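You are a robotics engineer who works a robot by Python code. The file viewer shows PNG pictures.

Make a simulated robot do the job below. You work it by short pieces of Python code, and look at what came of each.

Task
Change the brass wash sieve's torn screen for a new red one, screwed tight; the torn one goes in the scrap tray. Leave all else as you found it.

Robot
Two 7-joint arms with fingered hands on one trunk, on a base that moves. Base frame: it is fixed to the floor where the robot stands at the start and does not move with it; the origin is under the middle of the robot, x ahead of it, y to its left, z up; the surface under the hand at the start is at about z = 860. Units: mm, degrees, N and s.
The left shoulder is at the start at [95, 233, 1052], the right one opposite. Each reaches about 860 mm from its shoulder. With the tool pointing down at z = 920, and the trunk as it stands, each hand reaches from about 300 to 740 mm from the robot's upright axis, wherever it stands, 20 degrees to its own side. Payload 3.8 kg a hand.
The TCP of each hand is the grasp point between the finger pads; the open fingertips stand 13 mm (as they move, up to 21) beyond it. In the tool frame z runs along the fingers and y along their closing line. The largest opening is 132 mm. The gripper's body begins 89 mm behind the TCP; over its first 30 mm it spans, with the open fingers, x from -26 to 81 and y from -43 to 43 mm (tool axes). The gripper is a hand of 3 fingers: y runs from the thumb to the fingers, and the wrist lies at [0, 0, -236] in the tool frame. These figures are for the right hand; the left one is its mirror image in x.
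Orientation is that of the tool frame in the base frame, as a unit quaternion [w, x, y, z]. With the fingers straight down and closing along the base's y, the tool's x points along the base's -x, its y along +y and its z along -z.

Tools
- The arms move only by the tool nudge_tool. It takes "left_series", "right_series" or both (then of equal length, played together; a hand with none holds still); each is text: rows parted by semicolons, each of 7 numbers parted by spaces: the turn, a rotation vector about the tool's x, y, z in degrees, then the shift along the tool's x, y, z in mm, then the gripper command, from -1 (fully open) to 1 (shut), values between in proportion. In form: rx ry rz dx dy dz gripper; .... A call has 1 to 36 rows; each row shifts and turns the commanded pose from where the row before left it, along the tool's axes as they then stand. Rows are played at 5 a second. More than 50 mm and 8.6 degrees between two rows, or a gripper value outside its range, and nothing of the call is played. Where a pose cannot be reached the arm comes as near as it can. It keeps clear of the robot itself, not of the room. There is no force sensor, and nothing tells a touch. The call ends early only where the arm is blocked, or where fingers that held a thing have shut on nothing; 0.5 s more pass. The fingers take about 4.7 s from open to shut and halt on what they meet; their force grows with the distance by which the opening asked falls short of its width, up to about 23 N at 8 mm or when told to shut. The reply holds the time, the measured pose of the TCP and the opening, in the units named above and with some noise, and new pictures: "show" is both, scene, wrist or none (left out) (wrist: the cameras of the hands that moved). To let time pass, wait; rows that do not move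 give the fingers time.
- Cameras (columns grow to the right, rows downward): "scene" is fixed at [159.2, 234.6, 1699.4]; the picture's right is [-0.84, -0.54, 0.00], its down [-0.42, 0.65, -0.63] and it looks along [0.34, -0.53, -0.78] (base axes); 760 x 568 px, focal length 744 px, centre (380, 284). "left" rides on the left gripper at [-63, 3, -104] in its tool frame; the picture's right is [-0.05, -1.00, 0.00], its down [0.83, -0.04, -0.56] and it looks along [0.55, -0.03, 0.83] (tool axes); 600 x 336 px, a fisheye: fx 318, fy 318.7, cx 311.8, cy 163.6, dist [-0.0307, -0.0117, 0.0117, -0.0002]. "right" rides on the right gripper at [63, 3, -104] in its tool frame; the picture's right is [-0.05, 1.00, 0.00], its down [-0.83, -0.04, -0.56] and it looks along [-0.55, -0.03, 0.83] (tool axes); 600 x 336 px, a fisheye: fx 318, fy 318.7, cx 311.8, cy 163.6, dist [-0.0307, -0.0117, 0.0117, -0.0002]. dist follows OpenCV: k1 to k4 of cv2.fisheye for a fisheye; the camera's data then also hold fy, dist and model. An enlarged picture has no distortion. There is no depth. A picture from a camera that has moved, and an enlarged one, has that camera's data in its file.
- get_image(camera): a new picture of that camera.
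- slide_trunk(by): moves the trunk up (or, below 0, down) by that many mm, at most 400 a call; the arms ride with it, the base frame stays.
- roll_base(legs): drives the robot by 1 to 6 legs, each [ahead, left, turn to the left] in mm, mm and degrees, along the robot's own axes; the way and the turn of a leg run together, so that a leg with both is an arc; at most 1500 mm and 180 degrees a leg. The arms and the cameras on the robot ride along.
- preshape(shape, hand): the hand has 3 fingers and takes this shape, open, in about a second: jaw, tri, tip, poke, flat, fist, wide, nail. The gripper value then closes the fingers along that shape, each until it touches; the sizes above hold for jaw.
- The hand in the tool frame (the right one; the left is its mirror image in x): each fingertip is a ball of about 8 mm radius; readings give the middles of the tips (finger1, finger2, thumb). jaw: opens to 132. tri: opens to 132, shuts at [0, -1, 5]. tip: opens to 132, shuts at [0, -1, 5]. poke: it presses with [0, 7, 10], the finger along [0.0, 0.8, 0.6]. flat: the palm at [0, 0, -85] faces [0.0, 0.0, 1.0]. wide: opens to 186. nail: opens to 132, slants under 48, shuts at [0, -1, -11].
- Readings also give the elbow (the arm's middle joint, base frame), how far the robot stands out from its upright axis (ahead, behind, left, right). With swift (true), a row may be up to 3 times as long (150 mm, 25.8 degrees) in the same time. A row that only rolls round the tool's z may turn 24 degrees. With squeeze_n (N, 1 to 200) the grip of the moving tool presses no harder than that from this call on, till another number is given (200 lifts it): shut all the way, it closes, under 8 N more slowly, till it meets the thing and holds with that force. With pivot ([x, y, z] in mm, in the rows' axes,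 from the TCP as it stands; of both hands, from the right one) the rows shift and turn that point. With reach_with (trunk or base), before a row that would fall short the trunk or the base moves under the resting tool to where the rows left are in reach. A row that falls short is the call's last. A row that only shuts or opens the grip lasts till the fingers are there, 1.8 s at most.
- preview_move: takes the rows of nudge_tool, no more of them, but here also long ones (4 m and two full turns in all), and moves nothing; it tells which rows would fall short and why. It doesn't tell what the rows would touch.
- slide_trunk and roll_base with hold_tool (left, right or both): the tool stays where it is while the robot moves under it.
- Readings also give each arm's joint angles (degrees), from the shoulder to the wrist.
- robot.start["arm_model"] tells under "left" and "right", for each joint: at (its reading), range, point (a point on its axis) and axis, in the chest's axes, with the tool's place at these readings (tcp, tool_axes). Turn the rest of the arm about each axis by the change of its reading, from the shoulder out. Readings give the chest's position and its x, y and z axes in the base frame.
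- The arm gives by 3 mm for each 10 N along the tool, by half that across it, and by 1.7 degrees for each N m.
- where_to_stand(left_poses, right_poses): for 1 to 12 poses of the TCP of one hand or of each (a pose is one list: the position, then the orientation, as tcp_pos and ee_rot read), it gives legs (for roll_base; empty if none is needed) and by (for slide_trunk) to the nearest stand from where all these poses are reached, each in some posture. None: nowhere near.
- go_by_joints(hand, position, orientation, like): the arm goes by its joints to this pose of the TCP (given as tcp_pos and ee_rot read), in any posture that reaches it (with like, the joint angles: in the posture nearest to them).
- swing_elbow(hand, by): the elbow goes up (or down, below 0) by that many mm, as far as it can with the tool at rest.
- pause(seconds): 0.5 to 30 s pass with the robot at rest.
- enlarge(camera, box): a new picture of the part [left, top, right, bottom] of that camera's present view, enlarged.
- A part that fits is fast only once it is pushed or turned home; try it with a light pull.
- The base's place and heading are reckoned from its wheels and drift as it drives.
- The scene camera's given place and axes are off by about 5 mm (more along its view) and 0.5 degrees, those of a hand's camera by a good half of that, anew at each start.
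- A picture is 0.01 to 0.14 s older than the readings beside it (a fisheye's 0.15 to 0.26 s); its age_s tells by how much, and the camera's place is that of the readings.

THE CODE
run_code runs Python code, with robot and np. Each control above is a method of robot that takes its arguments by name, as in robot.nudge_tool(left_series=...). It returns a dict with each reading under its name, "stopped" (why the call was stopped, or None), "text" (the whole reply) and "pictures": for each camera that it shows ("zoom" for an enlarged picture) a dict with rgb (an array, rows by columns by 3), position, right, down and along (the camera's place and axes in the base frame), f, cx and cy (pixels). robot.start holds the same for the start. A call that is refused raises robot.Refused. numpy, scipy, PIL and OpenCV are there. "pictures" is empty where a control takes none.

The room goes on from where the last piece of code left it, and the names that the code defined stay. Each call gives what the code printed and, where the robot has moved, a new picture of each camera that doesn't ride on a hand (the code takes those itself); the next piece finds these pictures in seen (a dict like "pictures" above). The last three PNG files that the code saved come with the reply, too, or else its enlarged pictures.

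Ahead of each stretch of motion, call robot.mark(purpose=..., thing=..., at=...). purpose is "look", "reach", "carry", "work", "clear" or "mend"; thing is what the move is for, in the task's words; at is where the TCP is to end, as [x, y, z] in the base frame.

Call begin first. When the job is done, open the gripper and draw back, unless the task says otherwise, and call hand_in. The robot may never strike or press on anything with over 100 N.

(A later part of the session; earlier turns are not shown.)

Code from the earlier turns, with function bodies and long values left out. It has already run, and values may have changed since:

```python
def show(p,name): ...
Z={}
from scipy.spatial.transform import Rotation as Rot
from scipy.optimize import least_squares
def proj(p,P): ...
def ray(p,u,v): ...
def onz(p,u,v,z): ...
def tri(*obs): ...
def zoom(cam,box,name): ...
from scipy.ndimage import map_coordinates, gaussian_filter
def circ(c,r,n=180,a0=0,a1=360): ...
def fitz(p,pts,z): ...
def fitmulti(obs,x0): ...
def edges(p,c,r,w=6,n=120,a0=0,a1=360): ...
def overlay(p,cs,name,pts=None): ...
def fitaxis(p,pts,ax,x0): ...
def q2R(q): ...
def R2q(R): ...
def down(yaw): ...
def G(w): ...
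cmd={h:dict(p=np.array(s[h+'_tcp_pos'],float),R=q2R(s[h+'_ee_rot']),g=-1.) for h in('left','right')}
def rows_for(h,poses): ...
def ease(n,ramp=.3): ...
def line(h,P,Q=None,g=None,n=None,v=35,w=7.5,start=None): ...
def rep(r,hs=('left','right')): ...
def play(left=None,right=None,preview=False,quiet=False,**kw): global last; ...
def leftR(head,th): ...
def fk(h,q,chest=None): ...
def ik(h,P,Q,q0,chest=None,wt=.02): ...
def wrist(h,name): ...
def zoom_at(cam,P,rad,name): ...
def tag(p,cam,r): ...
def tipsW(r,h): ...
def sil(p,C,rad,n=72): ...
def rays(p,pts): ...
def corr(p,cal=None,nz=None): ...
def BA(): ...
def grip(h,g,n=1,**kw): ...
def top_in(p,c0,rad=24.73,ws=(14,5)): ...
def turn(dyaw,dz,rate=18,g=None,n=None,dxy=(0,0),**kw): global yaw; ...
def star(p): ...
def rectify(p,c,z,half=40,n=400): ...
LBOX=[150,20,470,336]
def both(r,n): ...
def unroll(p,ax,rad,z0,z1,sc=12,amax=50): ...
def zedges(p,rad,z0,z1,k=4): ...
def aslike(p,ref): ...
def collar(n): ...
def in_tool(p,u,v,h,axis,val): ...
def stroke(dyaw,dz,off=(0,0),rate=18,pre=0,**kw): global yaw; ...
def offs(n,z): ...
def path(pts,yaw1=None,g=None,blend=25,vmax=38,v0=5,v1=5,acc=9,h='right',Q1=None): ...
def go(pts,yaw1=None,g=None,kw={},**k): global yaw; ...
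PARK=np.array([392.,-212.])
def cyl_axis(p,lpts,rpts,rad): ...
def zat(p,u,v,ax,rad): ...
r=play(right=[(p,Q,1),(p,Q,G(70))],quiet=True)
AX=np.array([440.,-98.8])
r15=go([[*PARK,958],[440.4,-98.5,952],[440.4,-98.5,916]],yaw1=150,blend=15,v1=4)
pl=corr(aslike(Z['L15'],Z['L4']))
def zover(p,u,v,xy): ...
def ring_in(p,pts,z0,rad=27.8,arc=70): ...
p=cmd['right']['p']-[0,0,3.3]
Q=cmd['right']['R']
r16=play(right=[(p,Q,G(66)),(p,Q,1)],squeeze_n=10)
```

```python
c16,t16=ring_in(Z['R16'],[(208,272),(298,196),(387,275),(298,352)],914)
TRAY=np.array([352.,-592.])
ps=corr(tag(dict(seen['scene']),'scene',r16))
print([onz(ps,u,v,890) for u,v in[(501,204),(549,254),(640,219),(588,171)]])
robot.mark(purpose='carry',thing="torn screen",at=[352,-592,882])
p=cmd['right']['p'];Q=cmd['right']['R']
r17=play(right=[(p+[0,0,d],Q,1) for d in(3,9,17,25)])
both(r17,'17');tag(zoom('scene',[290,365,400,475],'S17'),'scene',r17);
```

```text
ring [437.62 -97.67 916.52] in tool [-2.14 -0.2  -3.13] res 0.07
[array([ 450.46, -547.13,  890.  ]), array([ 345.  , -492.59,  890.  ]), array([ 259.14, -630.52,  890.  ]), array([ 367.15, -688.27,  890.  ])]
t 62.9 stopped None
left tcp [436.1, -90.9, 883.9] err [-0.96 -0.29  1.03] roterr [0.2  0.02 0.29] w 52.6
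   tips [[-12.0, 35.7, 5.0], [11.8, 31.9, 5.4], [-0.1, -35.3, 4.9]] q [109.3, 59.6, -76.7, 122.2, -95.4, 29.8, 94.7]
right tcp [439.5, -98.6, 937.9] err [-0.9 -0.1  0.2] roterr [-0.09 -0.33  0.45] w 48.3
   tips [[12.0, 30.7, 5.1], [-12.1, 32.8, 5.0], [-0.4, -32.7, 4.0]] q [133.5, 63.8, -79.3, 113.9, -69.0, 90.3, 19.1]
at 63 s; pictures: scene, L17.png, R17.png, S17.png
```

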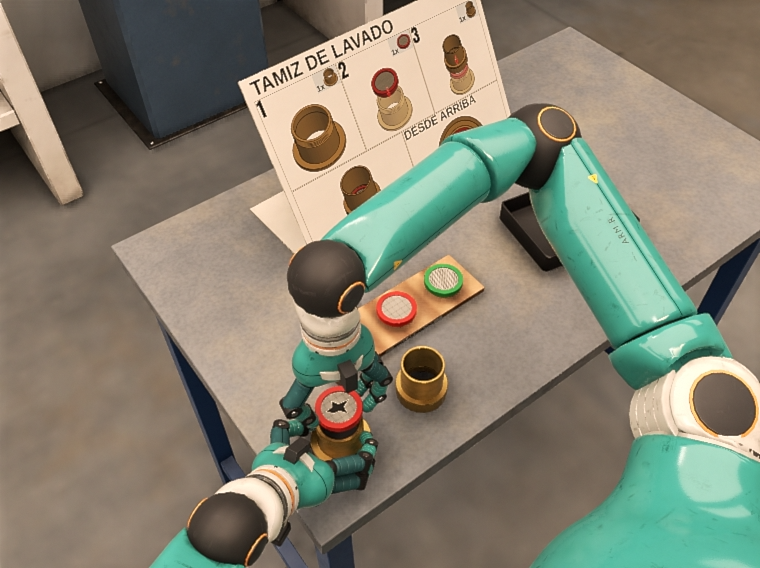

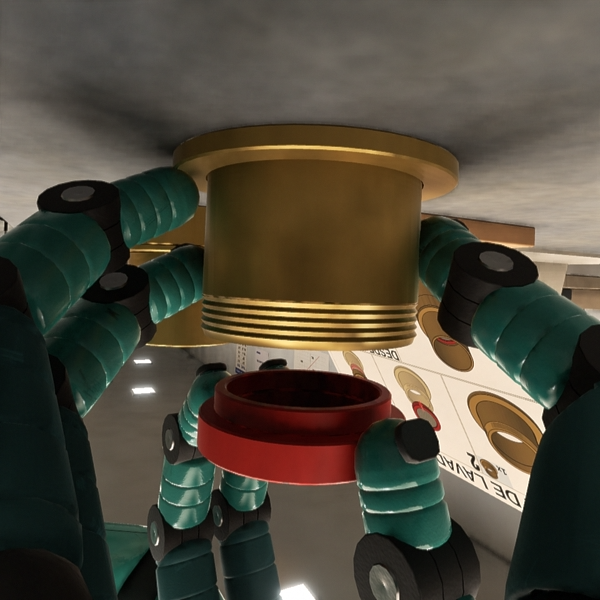

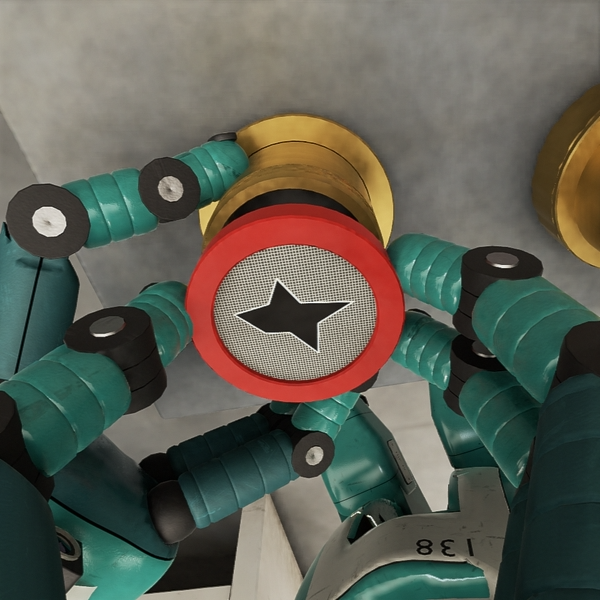

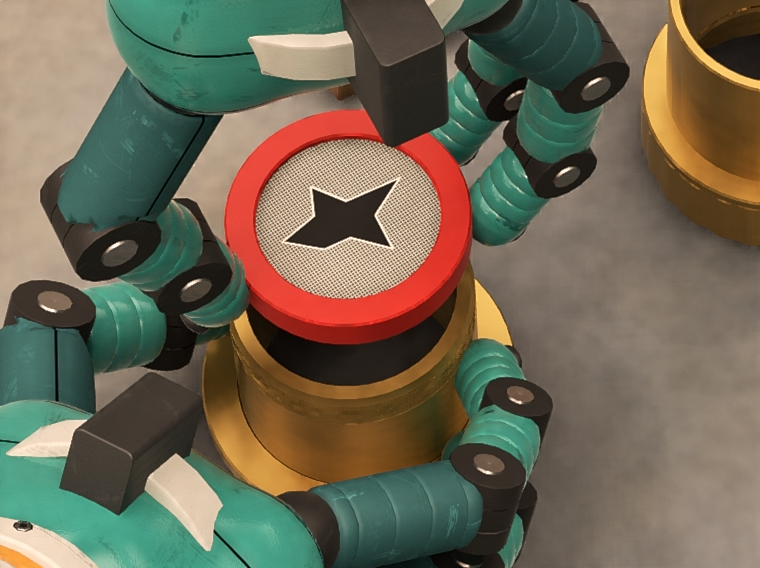

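```python
pl=corr(aslike(Z['L17'],Z['L4']))
a=cyl_axis(aslike(Z['L17'],Z['L4']),[(215,390)],[(391,398)],24.5);print(a)
print('spigot bottom',zat(pl,300,411,AX,24.5),'ring bottom',zat(pl,300,446,AX,27.8),'ring top',zat(pl,300,485,AX,27.8))
print(ring_in(Z['R17'],[(187,305),(295,215),(404,310),(295,402)],940))
TRAY=np.array([355.,-590.])
W=[[440,-112,962],[*TRAY,958],[*TRAY,880]]
pv=go(W,kw=dict(preview=True),v1=4)
if 'short' not in pv['text']:
    r18=go(W,v1=4,blend=40)
    tag(zoom_at('right',[*TRAY,875],110,'R18'),'right',r18);tag(zoom('scene',[480,150,660,285],'S18'),'scene',r18);tag(zoom('scene',[290,380,400,475],'S18b'),'scene',r18)
```

```text
[ 438.44 -104.21]
spigot bottom [434.23 -74.99 920.27] ring bottom [434.13 -71.63 926.72] ring top [434.46 -71.56 934.9 ]
ring [436.51 -97.21 940.17] in tool [-3.27  0.26 -2.29] res 0.067
(array([436.51, -97.21, 940.17]), array([-3.27,  0.26, -2.29]))
every row is in reach
right fingertips at the last pose, as now bent (base frame): [[350.0, -623.0, 876.0], [329.0, -612.0, 876.0], [372.0, -562.0, 877.0]]
t 67.2 stopped None
left tcp [436.1, -90.9, 883.9] err [-0.96 -0.29  1.03] roterr [ 0.31 -0.01  0.4 ] w 52.6
   tips [[-12.0, 35.7, 5.0], [11.8, 31.9, 5.4], [-0.1, -35.3, 4.9]] q [109.0, 59.5, -76.9, 122.1, -95.5, 29.7, 94.7]
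right tcp [354.9, -591.5, 879.9] err [-0.1 -1.5 -0.1] roterr [-0.11  0.03 -0.13] w 48.3
   tips [[12.0, 30.7, 5.1], [-12.1, 32.8, 5.0], [-0.4, -32.7, 4.0]] q [118.3, 127.1, -94.3, 99.4, -75.8, 86.2, -63.1]
at 67 s; pictures: scene, R18.png, S18.png, S18b.png
```

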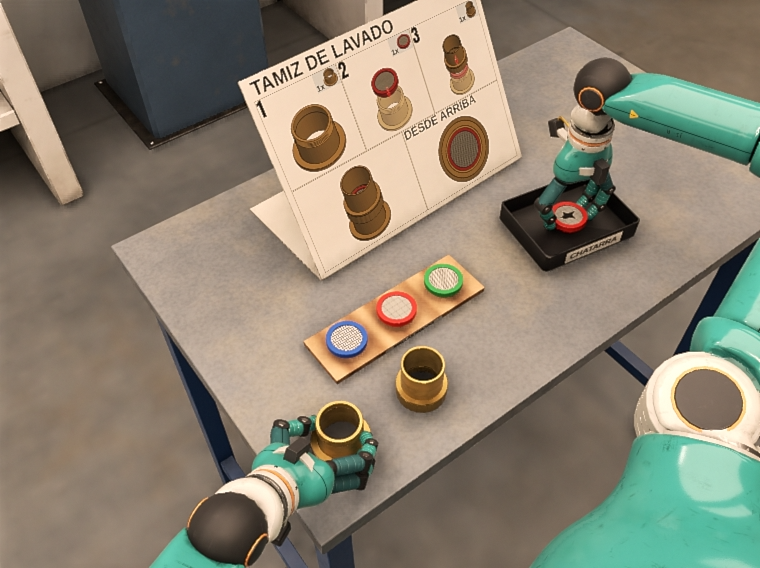

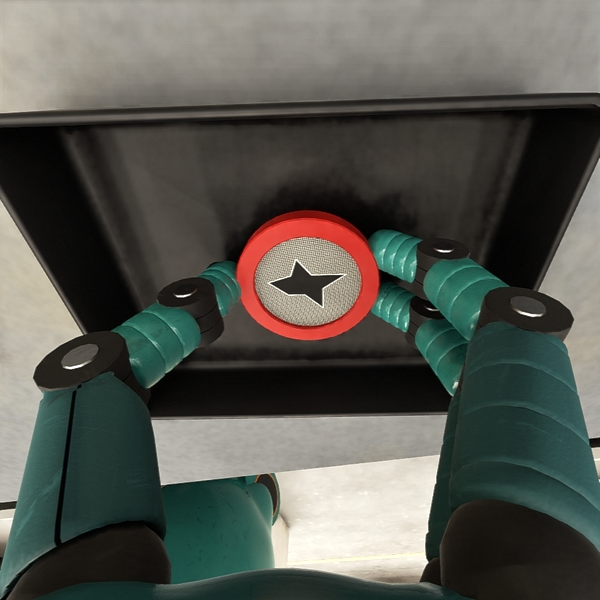

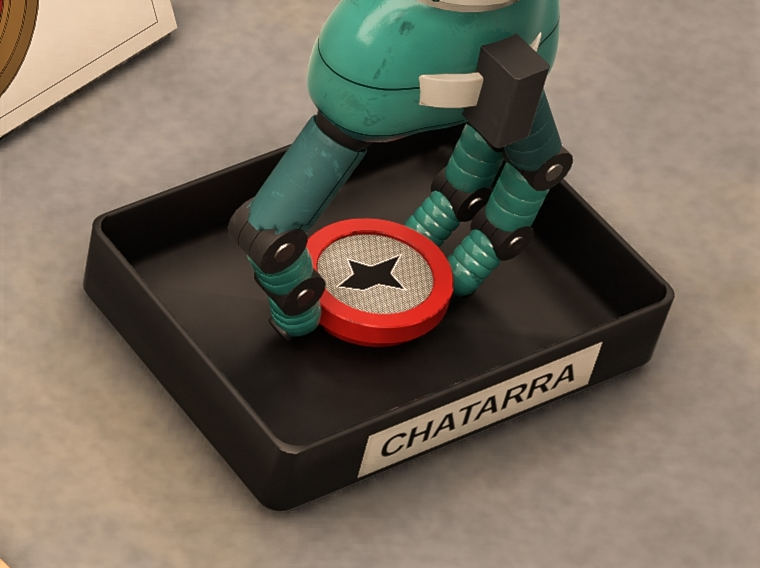

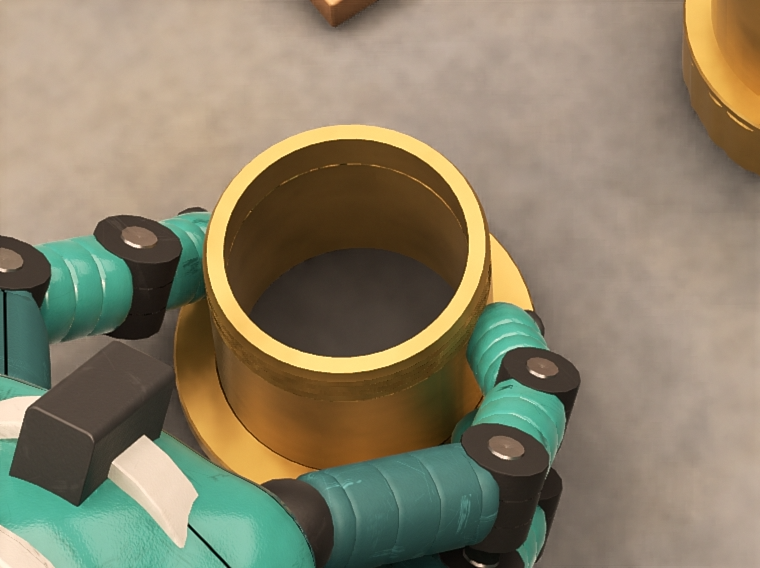

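```python
ps=corr(Z['S18b']);c,rr,e=fitz(ps,[(224,247),(348,139),(469,247),(348,357)],906.3);pts=edges(ps,c,rr,3);BORE=fitz(ps,pts,906.3);print('bore',BORE)
p=cmd['right']['p']-[0,0,1.0];Q=cmd['right']['R']
r=play(right=[(p,Q,1),(p,Q,G(70))],quiet=True);print(r['right_gripper_width'])
RED=np.array([482.,-295.])
robot.mark(purpose='reach',thing="new red screen",at=[482,-295,886])
r19=go([[*TRAY,935],[*(RED+[.5,.7]),935],[*(RED+[.5,.7]),897]],yaw1=135,blend=20,v1=5)
tag(zoom_at('right',[*RED,886],50,'R19'),'right',r19);tag(zoom('scene',[345,265,455,350],'S19'),'scene',r19);tag(zoom('scene',[480,150,660,285],'S19t'),'scene',r19);
```

```text
bore (array([440.26, -98.44, 906.3 ]), np.float64(24.580506661994445), np.float64(0.028268635228213837))
69.4
t 72.0 stopped None
left tcp [436.1, -90.9, 883.9] err [-0.96 -0.29  1.03] roterr [ 0.31 -0.01  0.4 ] w 52.6
   tips [[-12.0, 35.7, 5.0], [11.8, 31.9, 5.4], [-0.1, -35.3, 4.9]] q [109.1, 59.5, -76.8, 122.1, -95.4, 29.7, 94.6]
right tcp [480.6, -295.4, 897.2] err [-1.9 -1.1  0.2] roterr [-0.15 -0.06  0.33] w 69.2
   tips [[11.8, 43.5, 5.2], [-11.6, 43.3, 5.4], [-0.5, -44.7, 4.4]] q [121.5, 89.6, -81.4, 111.2, -75.0, 89.0, 3.2]
at 72 s; pictures: scene, R19.png, S19.png, S19t.png
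```

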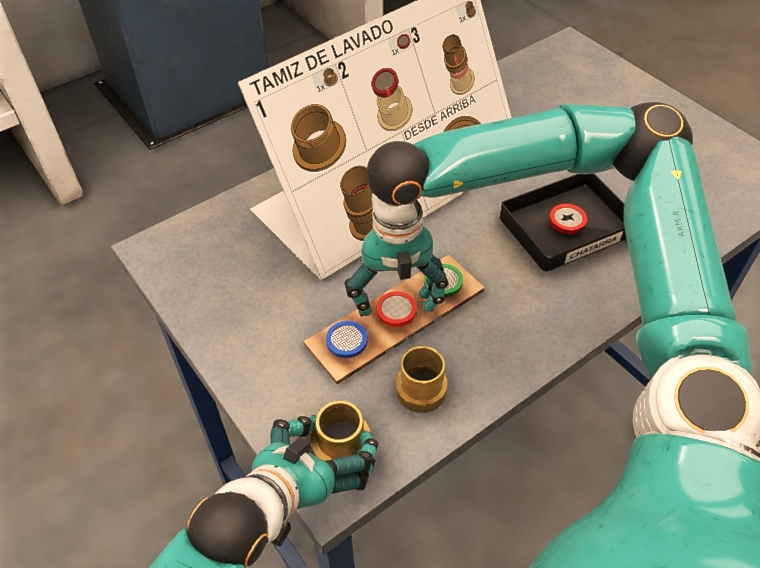

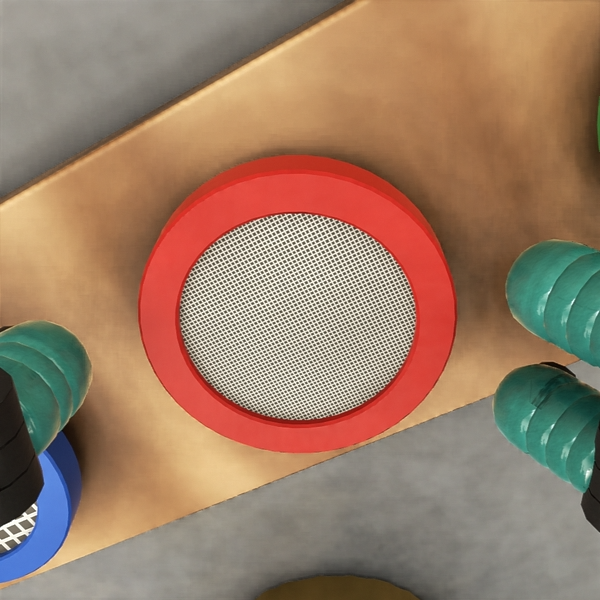

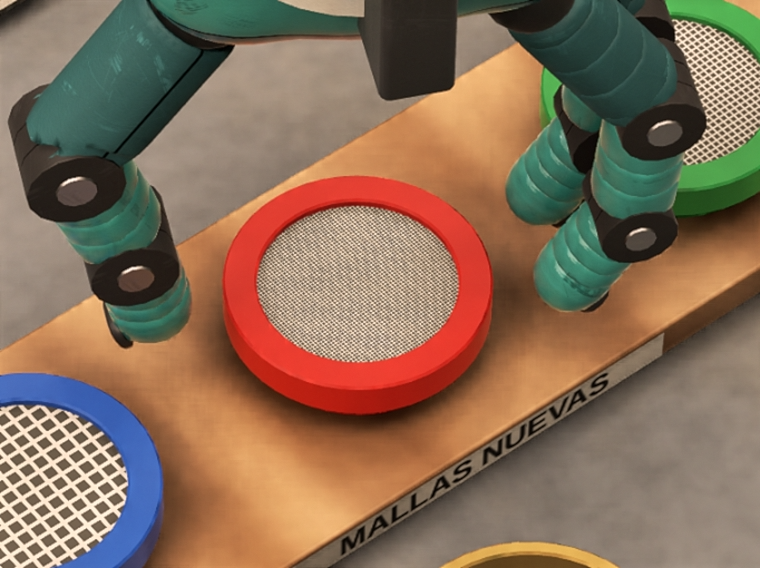

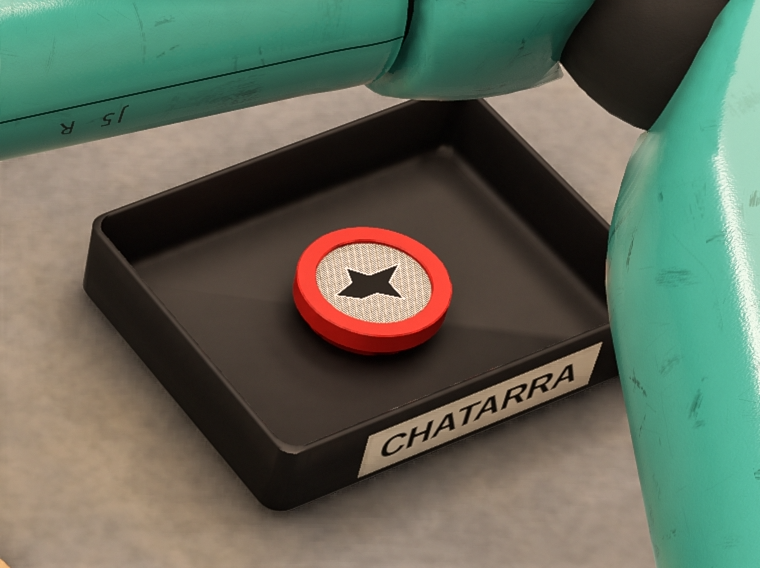

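```python
c19,t19=ring_in(Z['R19'],[(139,312),(298,170),(456,315),(298,453)],886)
for z in(884,886,888): print(fitz(corr(Z['R19']),[(139,312),(298,170),(456,315),(298,453)],z))
print(fitz(corr(Z['R15']),[(215,265),(303,188),(391,265),(303,341)],914.5))
ps=corr(Z['S19']);T=tipsW(r19,'right');print(T)
for (u,v),t in zip([(545,188),(574,273),(150,303)],T): print(onz(ps,u,v,t[2]))
ps=corr(Z['S15']);T=tipsW(r15,'right');print(T)
for (u,v),t in zip([(324,238),(360,300)],T): print(onz(ps,u,v,t[2]))
pl=corr(Z['L1z']);print('blue by left cam',zat(pl,480,277,[511,-215],27.8),zat(pl,480,293,[511,-215],27.8),zat(pl,480,308,[511,-215],27.8))
```

```text
ring [ 480.03 -294.79  885.7 ] in tool [-0.87 -0.04 11.5 ] res 0.059
(array([ 479.39, -294.13,  884.  ]), np.float64(28.178903012664954), np.float64(0.05149482889541014))
(array([ 480.09, -294.96,  886.  ]), np.float64(27.685299900081198), np.float64(0.05059280627893662))
(array([ 480.78, -295.79,  888.  ]), np.float64(27.191696787507023), np.float64(0.04969078366250815))
(array([437.5 , -98.23, 914.5 ]), np.float64(27.33887634939236), np.float64(0.0770353984759112))
[[ 458.42 -334.65  892.08]
 [ 441.92 -318.05  891.82]
 [ 511.67 -263.27  892.75]]
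[ 459.27 -332.    892.08]
[ 443.   -316.23  891.82]
[ 511.65 -262.54  892.75]
[[ 428.53 -142.8   911.5 ]
 [ 407.66 -131.15  911.76]
 [ 461.27  -60.64  913.27]]
[ 429.4  -141.84  911.5 ]
[ 409.42 -130.31  911.76]
blue by left cam [ 511.97 -187.22  870.93] [ 512.1  -187.22  877.14] [ 512.21 -187.23  882.95]
at 72 s; pictures: none, as the robot has not moved
```

```python
p=cmd['right']['p'];Q=cmd['right']['R'];d=np.array([.5,-.7,-11.8])
r20=play(right=[(p+d*.45,Q,G(66)),(p+d*.85,Q,G(66)),(p+d,Q,G(66)),(p+d,Q,1)],squeeze_n=10)
tag(zoom_at('right',[*RED,886],50,'R20'),'right',r20);tag(zoom('scene',[345,265,455,350],'S20'),'scene',r20);
```

```text
t 74.3 stopped None
left tcp [436.1, -90.9, 883.9] err [-0.96 -0.29  1.03] roterr [ 0.31 -0.01  0.4 ] w 52.6
   tips [[-12.0, 35.7, 5.0], [11.8, 31.9, 5.4], [-0.1, -35.3, 4.9]] q [109.1, 59.5, -76.8, 122.1, -95.5, 29.7, 94.6]
right tcp [481.8, -295.7, 885.1] err [-1.2 -0.7 -0.1] roterr [-0.15 -0.06  0.33] w 47.9
   tips [[12.4, 32.8, 4.8], [-12.0, 32.0, 4.4], [-0.7, -33.1, 4.4]] q [120.1, 89.6, -81.8, 111.5, -76.0, 87.5, 3.2]
at 74 s; pictures: scene, R20.png, S20.png
```

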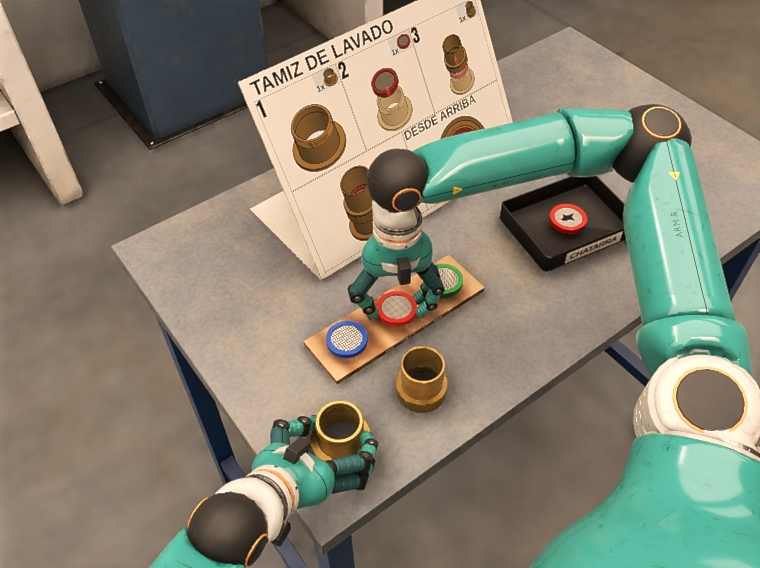

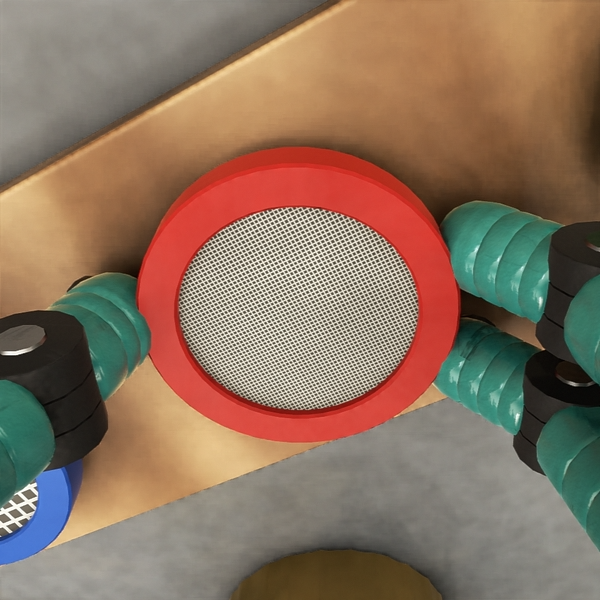

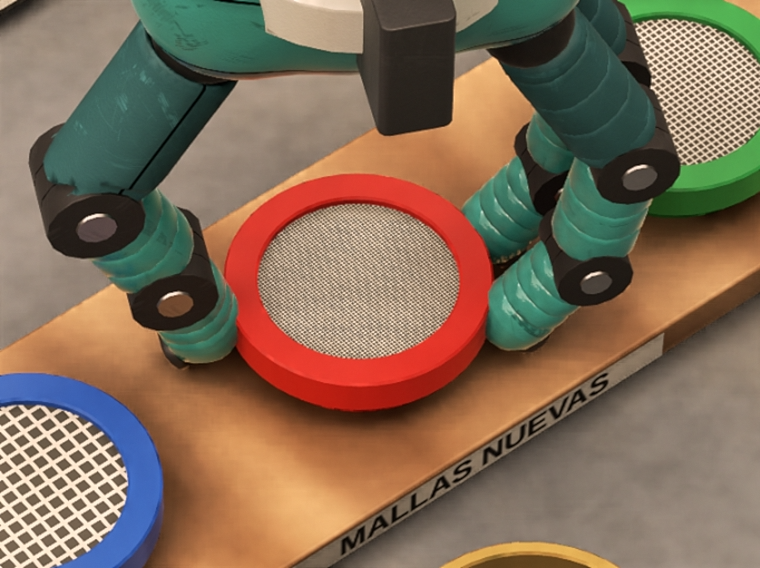

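```python
robot.mark(purpose='carry',thing="new red screen",at=[440,-99,914])
p=cmd['right']['p']
r21=go([[p[0],p[1],952],[441,-98.6,952],[441,-98.6,927]],yaw1=150,blend=18,v0=4,v1=4)
tag(zoom('left',LBOX,'L21'),'left',r21)
tag(zoom_at('right',[*AX,926],50,'R21'),'right',r21);tag(zoom('scene',[290,380,400,475],'S21'),'scene',r21);
```

```text
t 77.2 stopped None
left tcp [436.0, -90.9, 883.9] err [-1.06 -0.29  1.03] roterr [ 0.31 -0.01  0.4 ] w 52.6
   tips [[-12.0, 35.7, 5.0], [11.8, 31.9, 5.4], [-0.1, -35.3, 4.9]] q [109.2, 59.6, -76.8, 122.2, -95.4, 29.8, 94.7]
right tcp [439.5, -99.9, 927.1] err [-1.5 -1.3  0.1] roterr [-0.11  0.03 -0.02] w 47.7
   tips [[12.0, 32.0, 6.2], [-12.2, 31.0, 4.5], [-0.7, -33.1, 4.4]] q [132.3, 63.6, -79.9, 114.4, -70.0, 89.2, 19.8]
at 77 s; pictures: scene, L21.png, R21.png, S21.png
```

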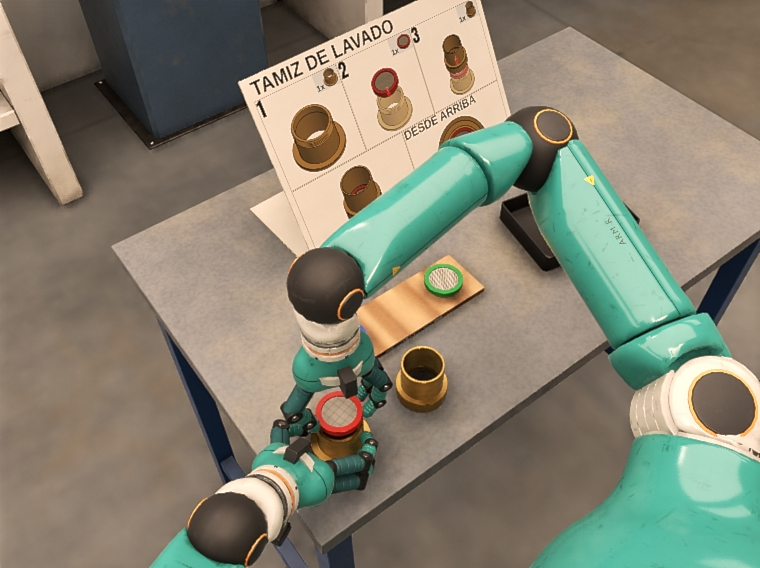

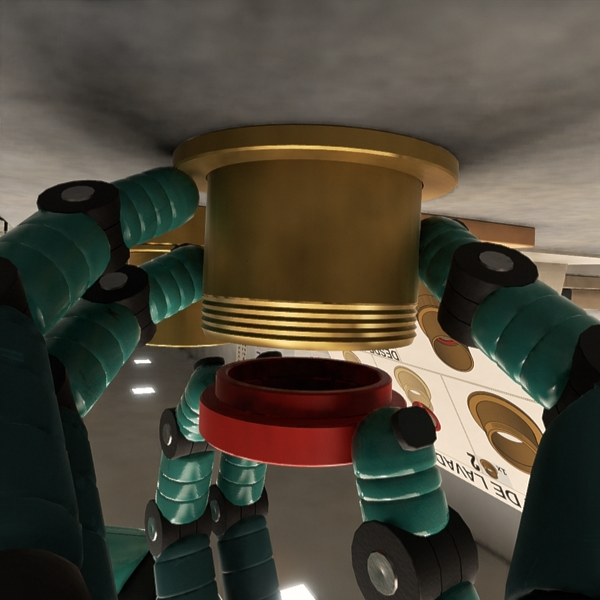

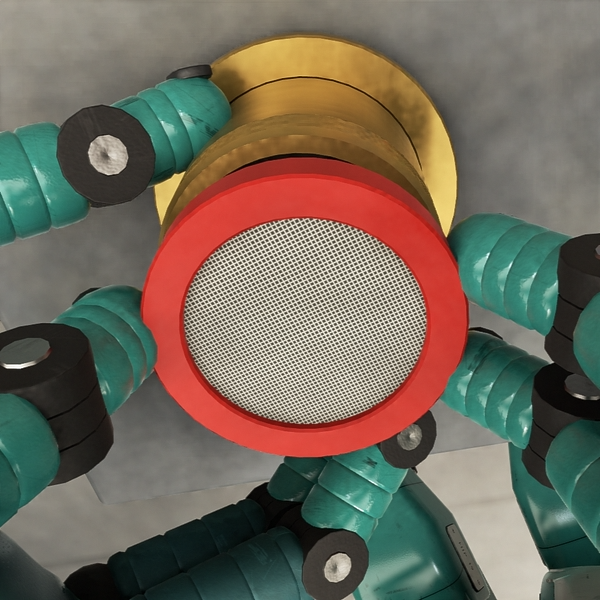

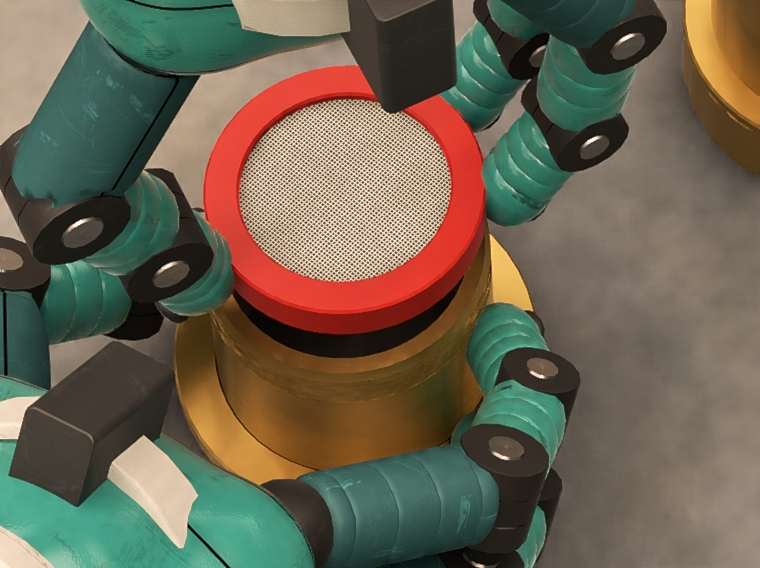

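```python
BASE=np.array([440.26,-98.44]);AX=BASE.copy()
def Lcam(n):
    p=corr(aslike(Z[n],Z['L4']));p['position']=p['position']+[1.33,2.0,0];return p
def circ3(x,dz,rad,n=720):
    a=np.linspace(0,2*np.pi,n,endpoint=False);R=Rot.from_rotvec([x[3],x[4],0],degrees=True)
    return x[:3]+R.apply(np.c_[rad*np.cos(a),rad*np.sin(a),np.full(n,dz)])
def cdist(p,pts,C):
    q=proj(p,C);pts=np.array(pts,float);D=np.linalg.norm(pts[:,None]-q[None],axis=2);i=D.argmin(1);t=q[(i+1)%len(q)]-q[i-1];t/=np.linalg.norm(t,axis=1)[:,None];d=pts-q[i]
    return (t[:,0]*d[:,1]-t[:,1]*d[:,0])*((C[i]-p['position'])@p['along'])/p['f']
def snap(p,pts,C,w=3):
    im=gaussian_filter(p['rgb'].astype(float),(.7,.7,0));q=proj(p,C);out=[];ss=np.arange(-w,w+.01,.2)
    for a in np.array(pts,float):
        i=np.linalg.norm(q-a,axis=1).argmin();t=q[(i+1)%len(q)]-q[i-1];b=np.array([t[1],-t[0]])/np.linalg.norm(t);pp=a+ss[:,None]*b
        v=np.array([map_coordinates(im[...,k],[pp[:,1],pp[:,0]],order=1) for k in range(3)]);g=np.linalg.norm(np.gradient(gaussian_filter(v,(0,2)),axis=1),axis=0);out.append(pp[g.argmax()])
    return np.array(out)
def fit5(obs,x0,extra=[],level=False):
    def f(x): return np.concatenate([cdist(p,pts,circ3(x,*(geo(x[5:]) if callable(geo) else geo))) for p,geo,pts in obs]+[x[3:5]*(10 if level else .001)])
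    r=least_squares(f,np.r_[x0,extra],loss='soft_l1',f_scale=.3)
    obs=[(p,geo,snap(p,pts,circ3(r.x,*(geo(r.x[5:]) if callable(geo) else geo)))) for p,geo,pts in obs]
    r=least_squares(f,r.x,loss='soft_l1',f_scale=.2);print(r.x,'rms',np.std(r.fun).round(2));return r.x
xo=fit5([(Lcam('L14'),(0,27.8),[(215,380),(250,387),(308,391),(360,390),(400,383)]),(corr(Z['S14']),(0,27.8),[(110,328),(139,266),(208,241),(277,267),(305,328)])],[*BASE,914.5,0,0],level=True)
xn=fit5([(Lcam('L21'),(0,27.8),[(215,450),(250,462),(300,467),(345,464)]),
 (Lcam('L21'),lambda e:(e[0],e[1]),[(216,375),(250,360),(300,358),(350,362),(392,381),(350,391),(300,392),(250,387)]),
 (corr(Z['S21']),(0,27.8),[(205,190),(245,102),(300,72),(344,66),(460,120),(484,190)]),
 (corr(Z['S21']),(-.3,27.8),[(260,289),(344,314),(430,287)])],[*BASE,930,0,0],[-14.5,24])
print('spigot centre',circ3(xn,xn[5],1).mean(0))
pr=corr(Z['R21']);xr=fit5([(pr,(0,27.8),[(141,312),(190,410),(305,457),(420,415),(469,315),(305,170),(200,203),(410,205)])],[*BASE,930,0,0])
print('base by right cam',fitz(pr,[(155,180),(215,65),(305,34),(400,68),(456,180),(447,230)],865.3))
```

```text
[440.27 -98.28 915.2   -0.     0.  ] rms 0.2
[439.   -98.22 931.48  -0.82   0.78 -15.14  24.57] rms 0.24
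spigot centre [438.79 -98.44 916.35]
[437.27 -99.88 928.42  -0.01   0.96] rms 0.05
base by right cam (array([437.96, -99.18, 865.3 ]), np.float64(36.89932009484598), np.float64(0.14859761069112254))
at 77 s; pictures: none, as the robot has not moved
```

```python
p=cmd['right']['p'];Q=cmd['right']['R'];dx=np.array([1.4,.3])
r22=play(right=[(p+[*dx,-d],Q,1) for d in(2.5,5.5,8,10,12,14,15.5)])
tag(zoom('left',LBOX,'L22'),'left',r22)
tag(zoom_at('right',[*AX,914],50,'R22'),'right',r22);tag(zoom('scene',[290,380,400,475],'S22'),'scene',r22);
```

```text
t 78.9 stopped None
left tcp [436.0, -90.8, 884.0] err [-1.06 -0.19  1.13] roterr [ 0.31 -0.01  0.4 ] w 52.6
   tips [[-12.0, 35.7, 5.0], [11.8, 31.9, 5.4], [-0.1, -35.3, 4.9]] q [109.1, 59.6, -76.8, 122.1, -95.4, 29.8, 94.7]
right tcp [439.5, -98.8, 916.1] err [-2.9 -0.5  4.6] roterr [ 0.05 -0.25 -0.02] w 48.6
   tips [[12.0, 32.0, 6.2], [-12.2, 31.0, 4.5], [-0.7, -33.1, 4.4]] q [131.0, 63.3, -80.3, 115.0, -71.5, 88.1, 20.2]
at 79 s; pictures: scene, L22.png, R22.png, S22.png
```

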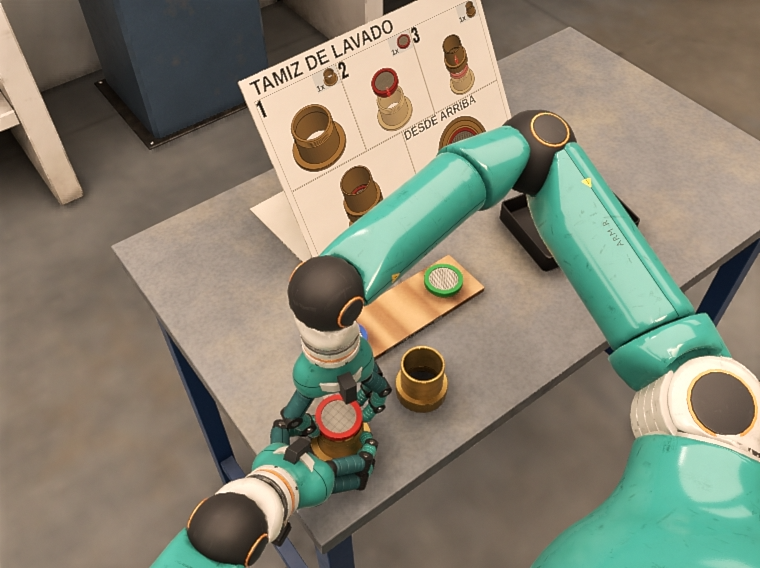

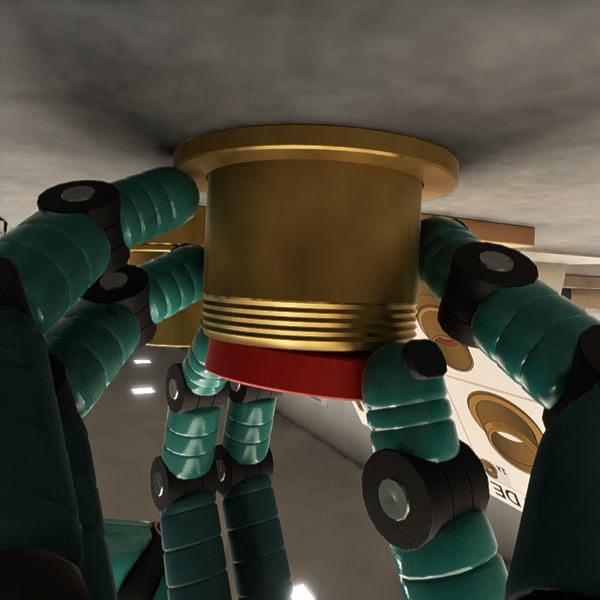

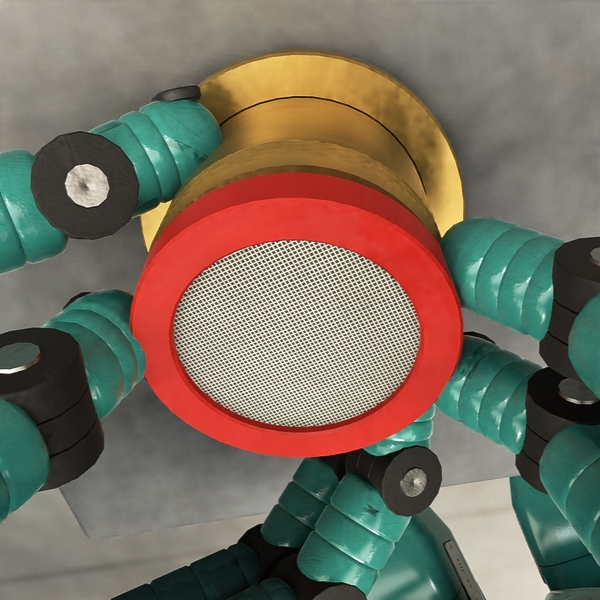

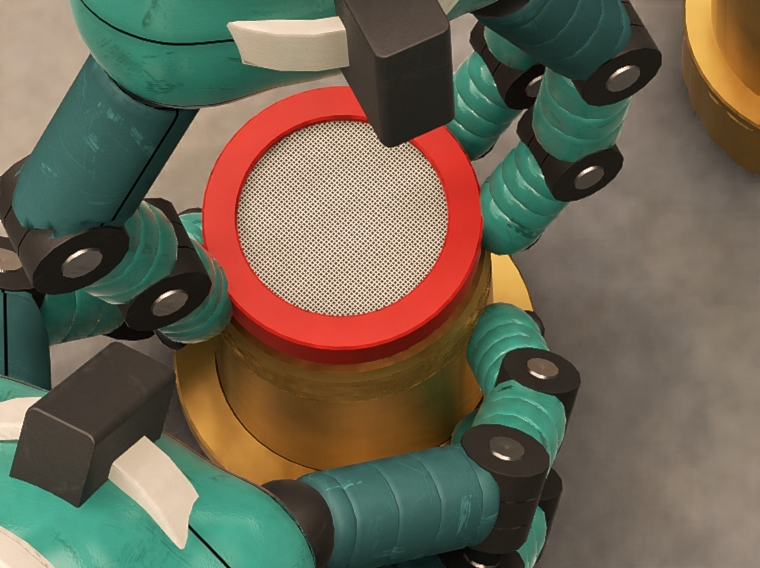

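```python
x22=fit5([(Lcam('L22'),(0,27.8),[(212,372),(250,386),(300,395),(345,399)]),
 (corr(Z['S22']),(0,27.8),[(203,215),(244,123),(300,92),(335,86),(463,150),(482,210)]),
 (corr(Z['S22']),(-.3,27.8),[(260,324),(342,350),(430,320)])],[*BASE,918,-5,-5])
C=circ3(x22,-14.7,24.2,12);print(np.c_[np.arange(12)*30,np.hypot(*(C[:,:2]-BASE).T),C[:,2]],C.mean(0))
pr=corr(Z['R22']);xr=fit5([(pr,(0,27.8),[(131,325),(180,419),(297,458),(415,418),(464,330),(297,200),(200,225),(400,229)])],[*BASE,915,-5,-5])
tag(zoom_at('left',[*AX,910],40,'L22b'),'left',r22);
```

```text
[440.56 -98.54 918.4   -3.98  -5.72] rms 0.2
[[  0.    25.86 906.22]
 [ 30.    25.2  905.06]
 [ 60.    24.21 903.56]
 [ 90.    23.1  902.13]
 [120.    22.23 901.15]
 [150.    21.94 900.88]
 [180.    22.35 901.4 ]
 [210.    23.28 902.56]
 [240.    24.37 904.05]
 [270.    25.31 905.48]
 [300.    25.91 906.46]
 [330.    26.1  906.73]] [442.02 -99.55 903.81]
[437.02 -98.29 919.09  -3.38  -6.53] rms 0.13
at 79 s; pictures: L22b.png
```

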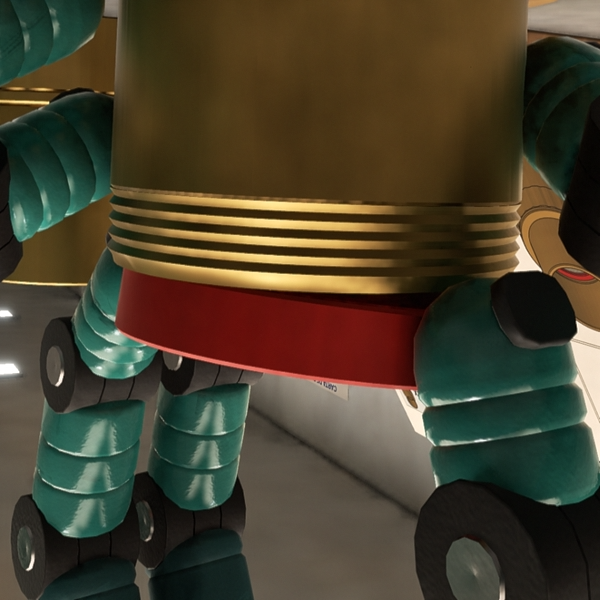

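```python
robot.mark(purpose='mend',thing="new red screen",at=[438,-98,914])
p=cmd['right']['p'];Q=cmd['right']['R']
r23=play(right=[(p+d,Q,1) for d in([-1,.6,3.8],[-2.2,1.3,4],[-3.2,1.9,3.8],[-3.2,1.9,2.5])])
def look3(n,r,z=914):
    tag(zoom('left',LBOX,'L'+n),'left',r);tag(zoom_at('right',[*AX,z],50,'R'+n),'right',r);tag(zoom('scene',[290,380,400,475],'S'+n),'scene',r)
look3('23',r23)
```

```text
t 79.9 stopped None
left tcp [436.0, -90.9, 883.9] err [-1.06 -0.29  1.03] roterr [ 0.31 -0.01  0.4 ] w 52.6
   tips [[-12.0, 35.7, 5.0], [11.8, 31.9, 5.4], [-0.1, -35.3, 4.9]] q [109.2, 59.6, -76.8, 122.2, -95.4, 29.8, 94.7]
right tcp [437.6, -97.1, 915.2] err [-1.6 -0.7  1.2] roterr [-0.06 -0.22 -0.13] w 48.6
   tips [[12.0, 32.0, 6.2], [-12.2, 31.0, 4.5], [-0.7, -33.1, 4.4]] q [131.1, 63.1, -80.2, 115.4, -71.4, 88.1, 20.8]
at 80 s; pictures: scene, L23.png, R23.png, S23.png
```

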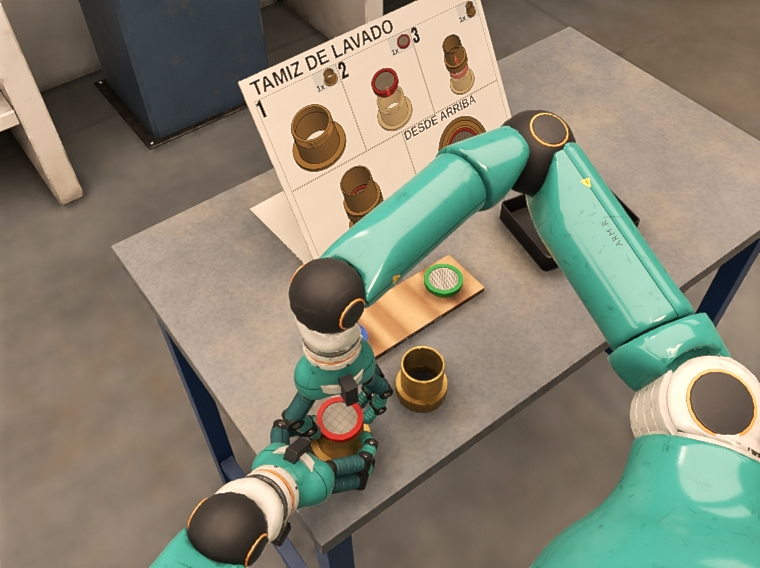

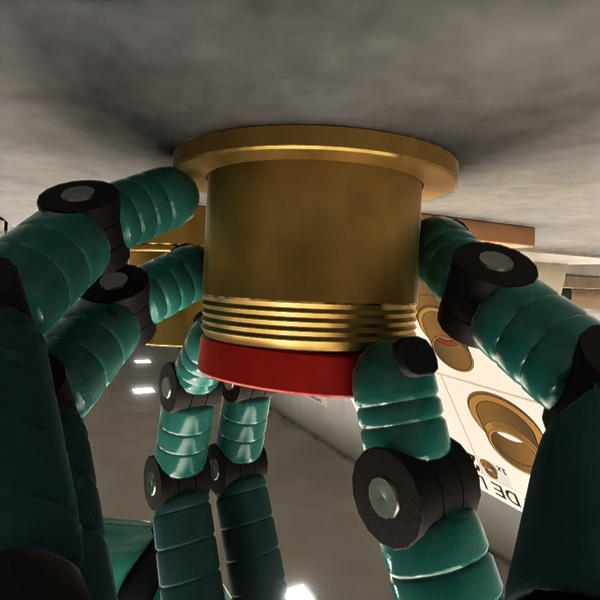

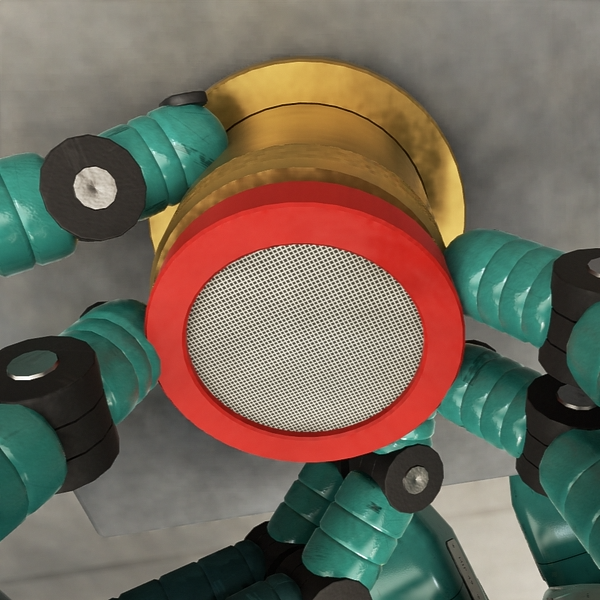

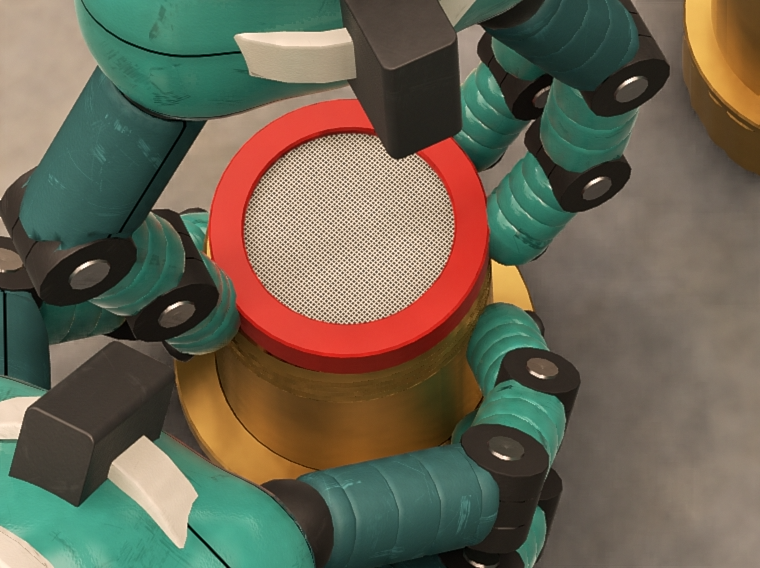

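```python
x23=fit5([(Lcam('L23'),(0,27.8),[(205,374),(250,389),(300,395),(345,397)]),
 (corr(Z['S23']),(0,27.8),[(210,225),(250,136),(305,105),(340,99),(468,160),(488,225)]),
 (corr(Z['S23']),(-.3,27.8),[(266,331),(350,357),(436,328)])],[*BASE,917,-3,-3])
C=circ3(x23,-14.7,24.2,12);print(np.c_[np.arange(12)*30,np.hypot(*(C[:,:2]-BASE).T),C[:,2]],C.mean(0))
```

```text
[438.62 -98.08 917.02  -2.23  -3.31] rms 0.17
[[  0.    23.37 903.76]
 [ 30.    23.4  903.1 ]
 [ 60.    23.62 902.24]
 [ 90.    23.98 901.41]
 [120.    24.37 900.84]
 [150.    24.72 900.68]
 [180.    24.95 900.96]
 [210.    24.98 901.62]
 [240.    24.79 902.48]
 [270.    24.41 903.3 ]
 [300.    23.96 903.87]
 [330.    23.57 904.04]] [439.47 -98.66 902.36]
at 80 s; pictures: none, as the robot has not moved
```

```python
robot.mark(purpose='carry',thing="new red screen",at=[439,-98,914])
p=cmd['right']['p']+[1.3,-.3,-1.2];Q=cmd['right']['R']
r24=play(right=[(p,Q,1),(p,Q,G(68))])
look3('24',r24)
pl=Lcam('L24');print(zat(pl,308,391,AX,27.8))
```

```text
t 81.1 stopped None
left tcp [436.0, -90.8, 883.9] err [-1.06 -0.19  1.03] roterr [ 0.31 -0.01  0.4 ] w 52.6
   tips [[-12.0, 35.7, 5.0], [11.8, 31.9, 5.4], [-0.1, -35.3, 4.9]] q [109.2, 59.6, -76.8, 122.2, -95.4, 29.8, 94.7]
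right tcp [437.9, -98.4, 912.7] err [-2.6 -1.7 -0.1] roterr [-0.03 -0.11 -0.02] w 67.5
   tips [[11.9, 40.7, 5.2], [-11.3, 40.7, 4.9], [0.0, -43.1, 4.4]] q [130.8, 63.1, -80.3, 115.2, -71.6, 88.0, 20.6]
[436.87 -70.85 915.35]
at 81 s; pictures: scene, L24.png, R24.png, S24.png
```

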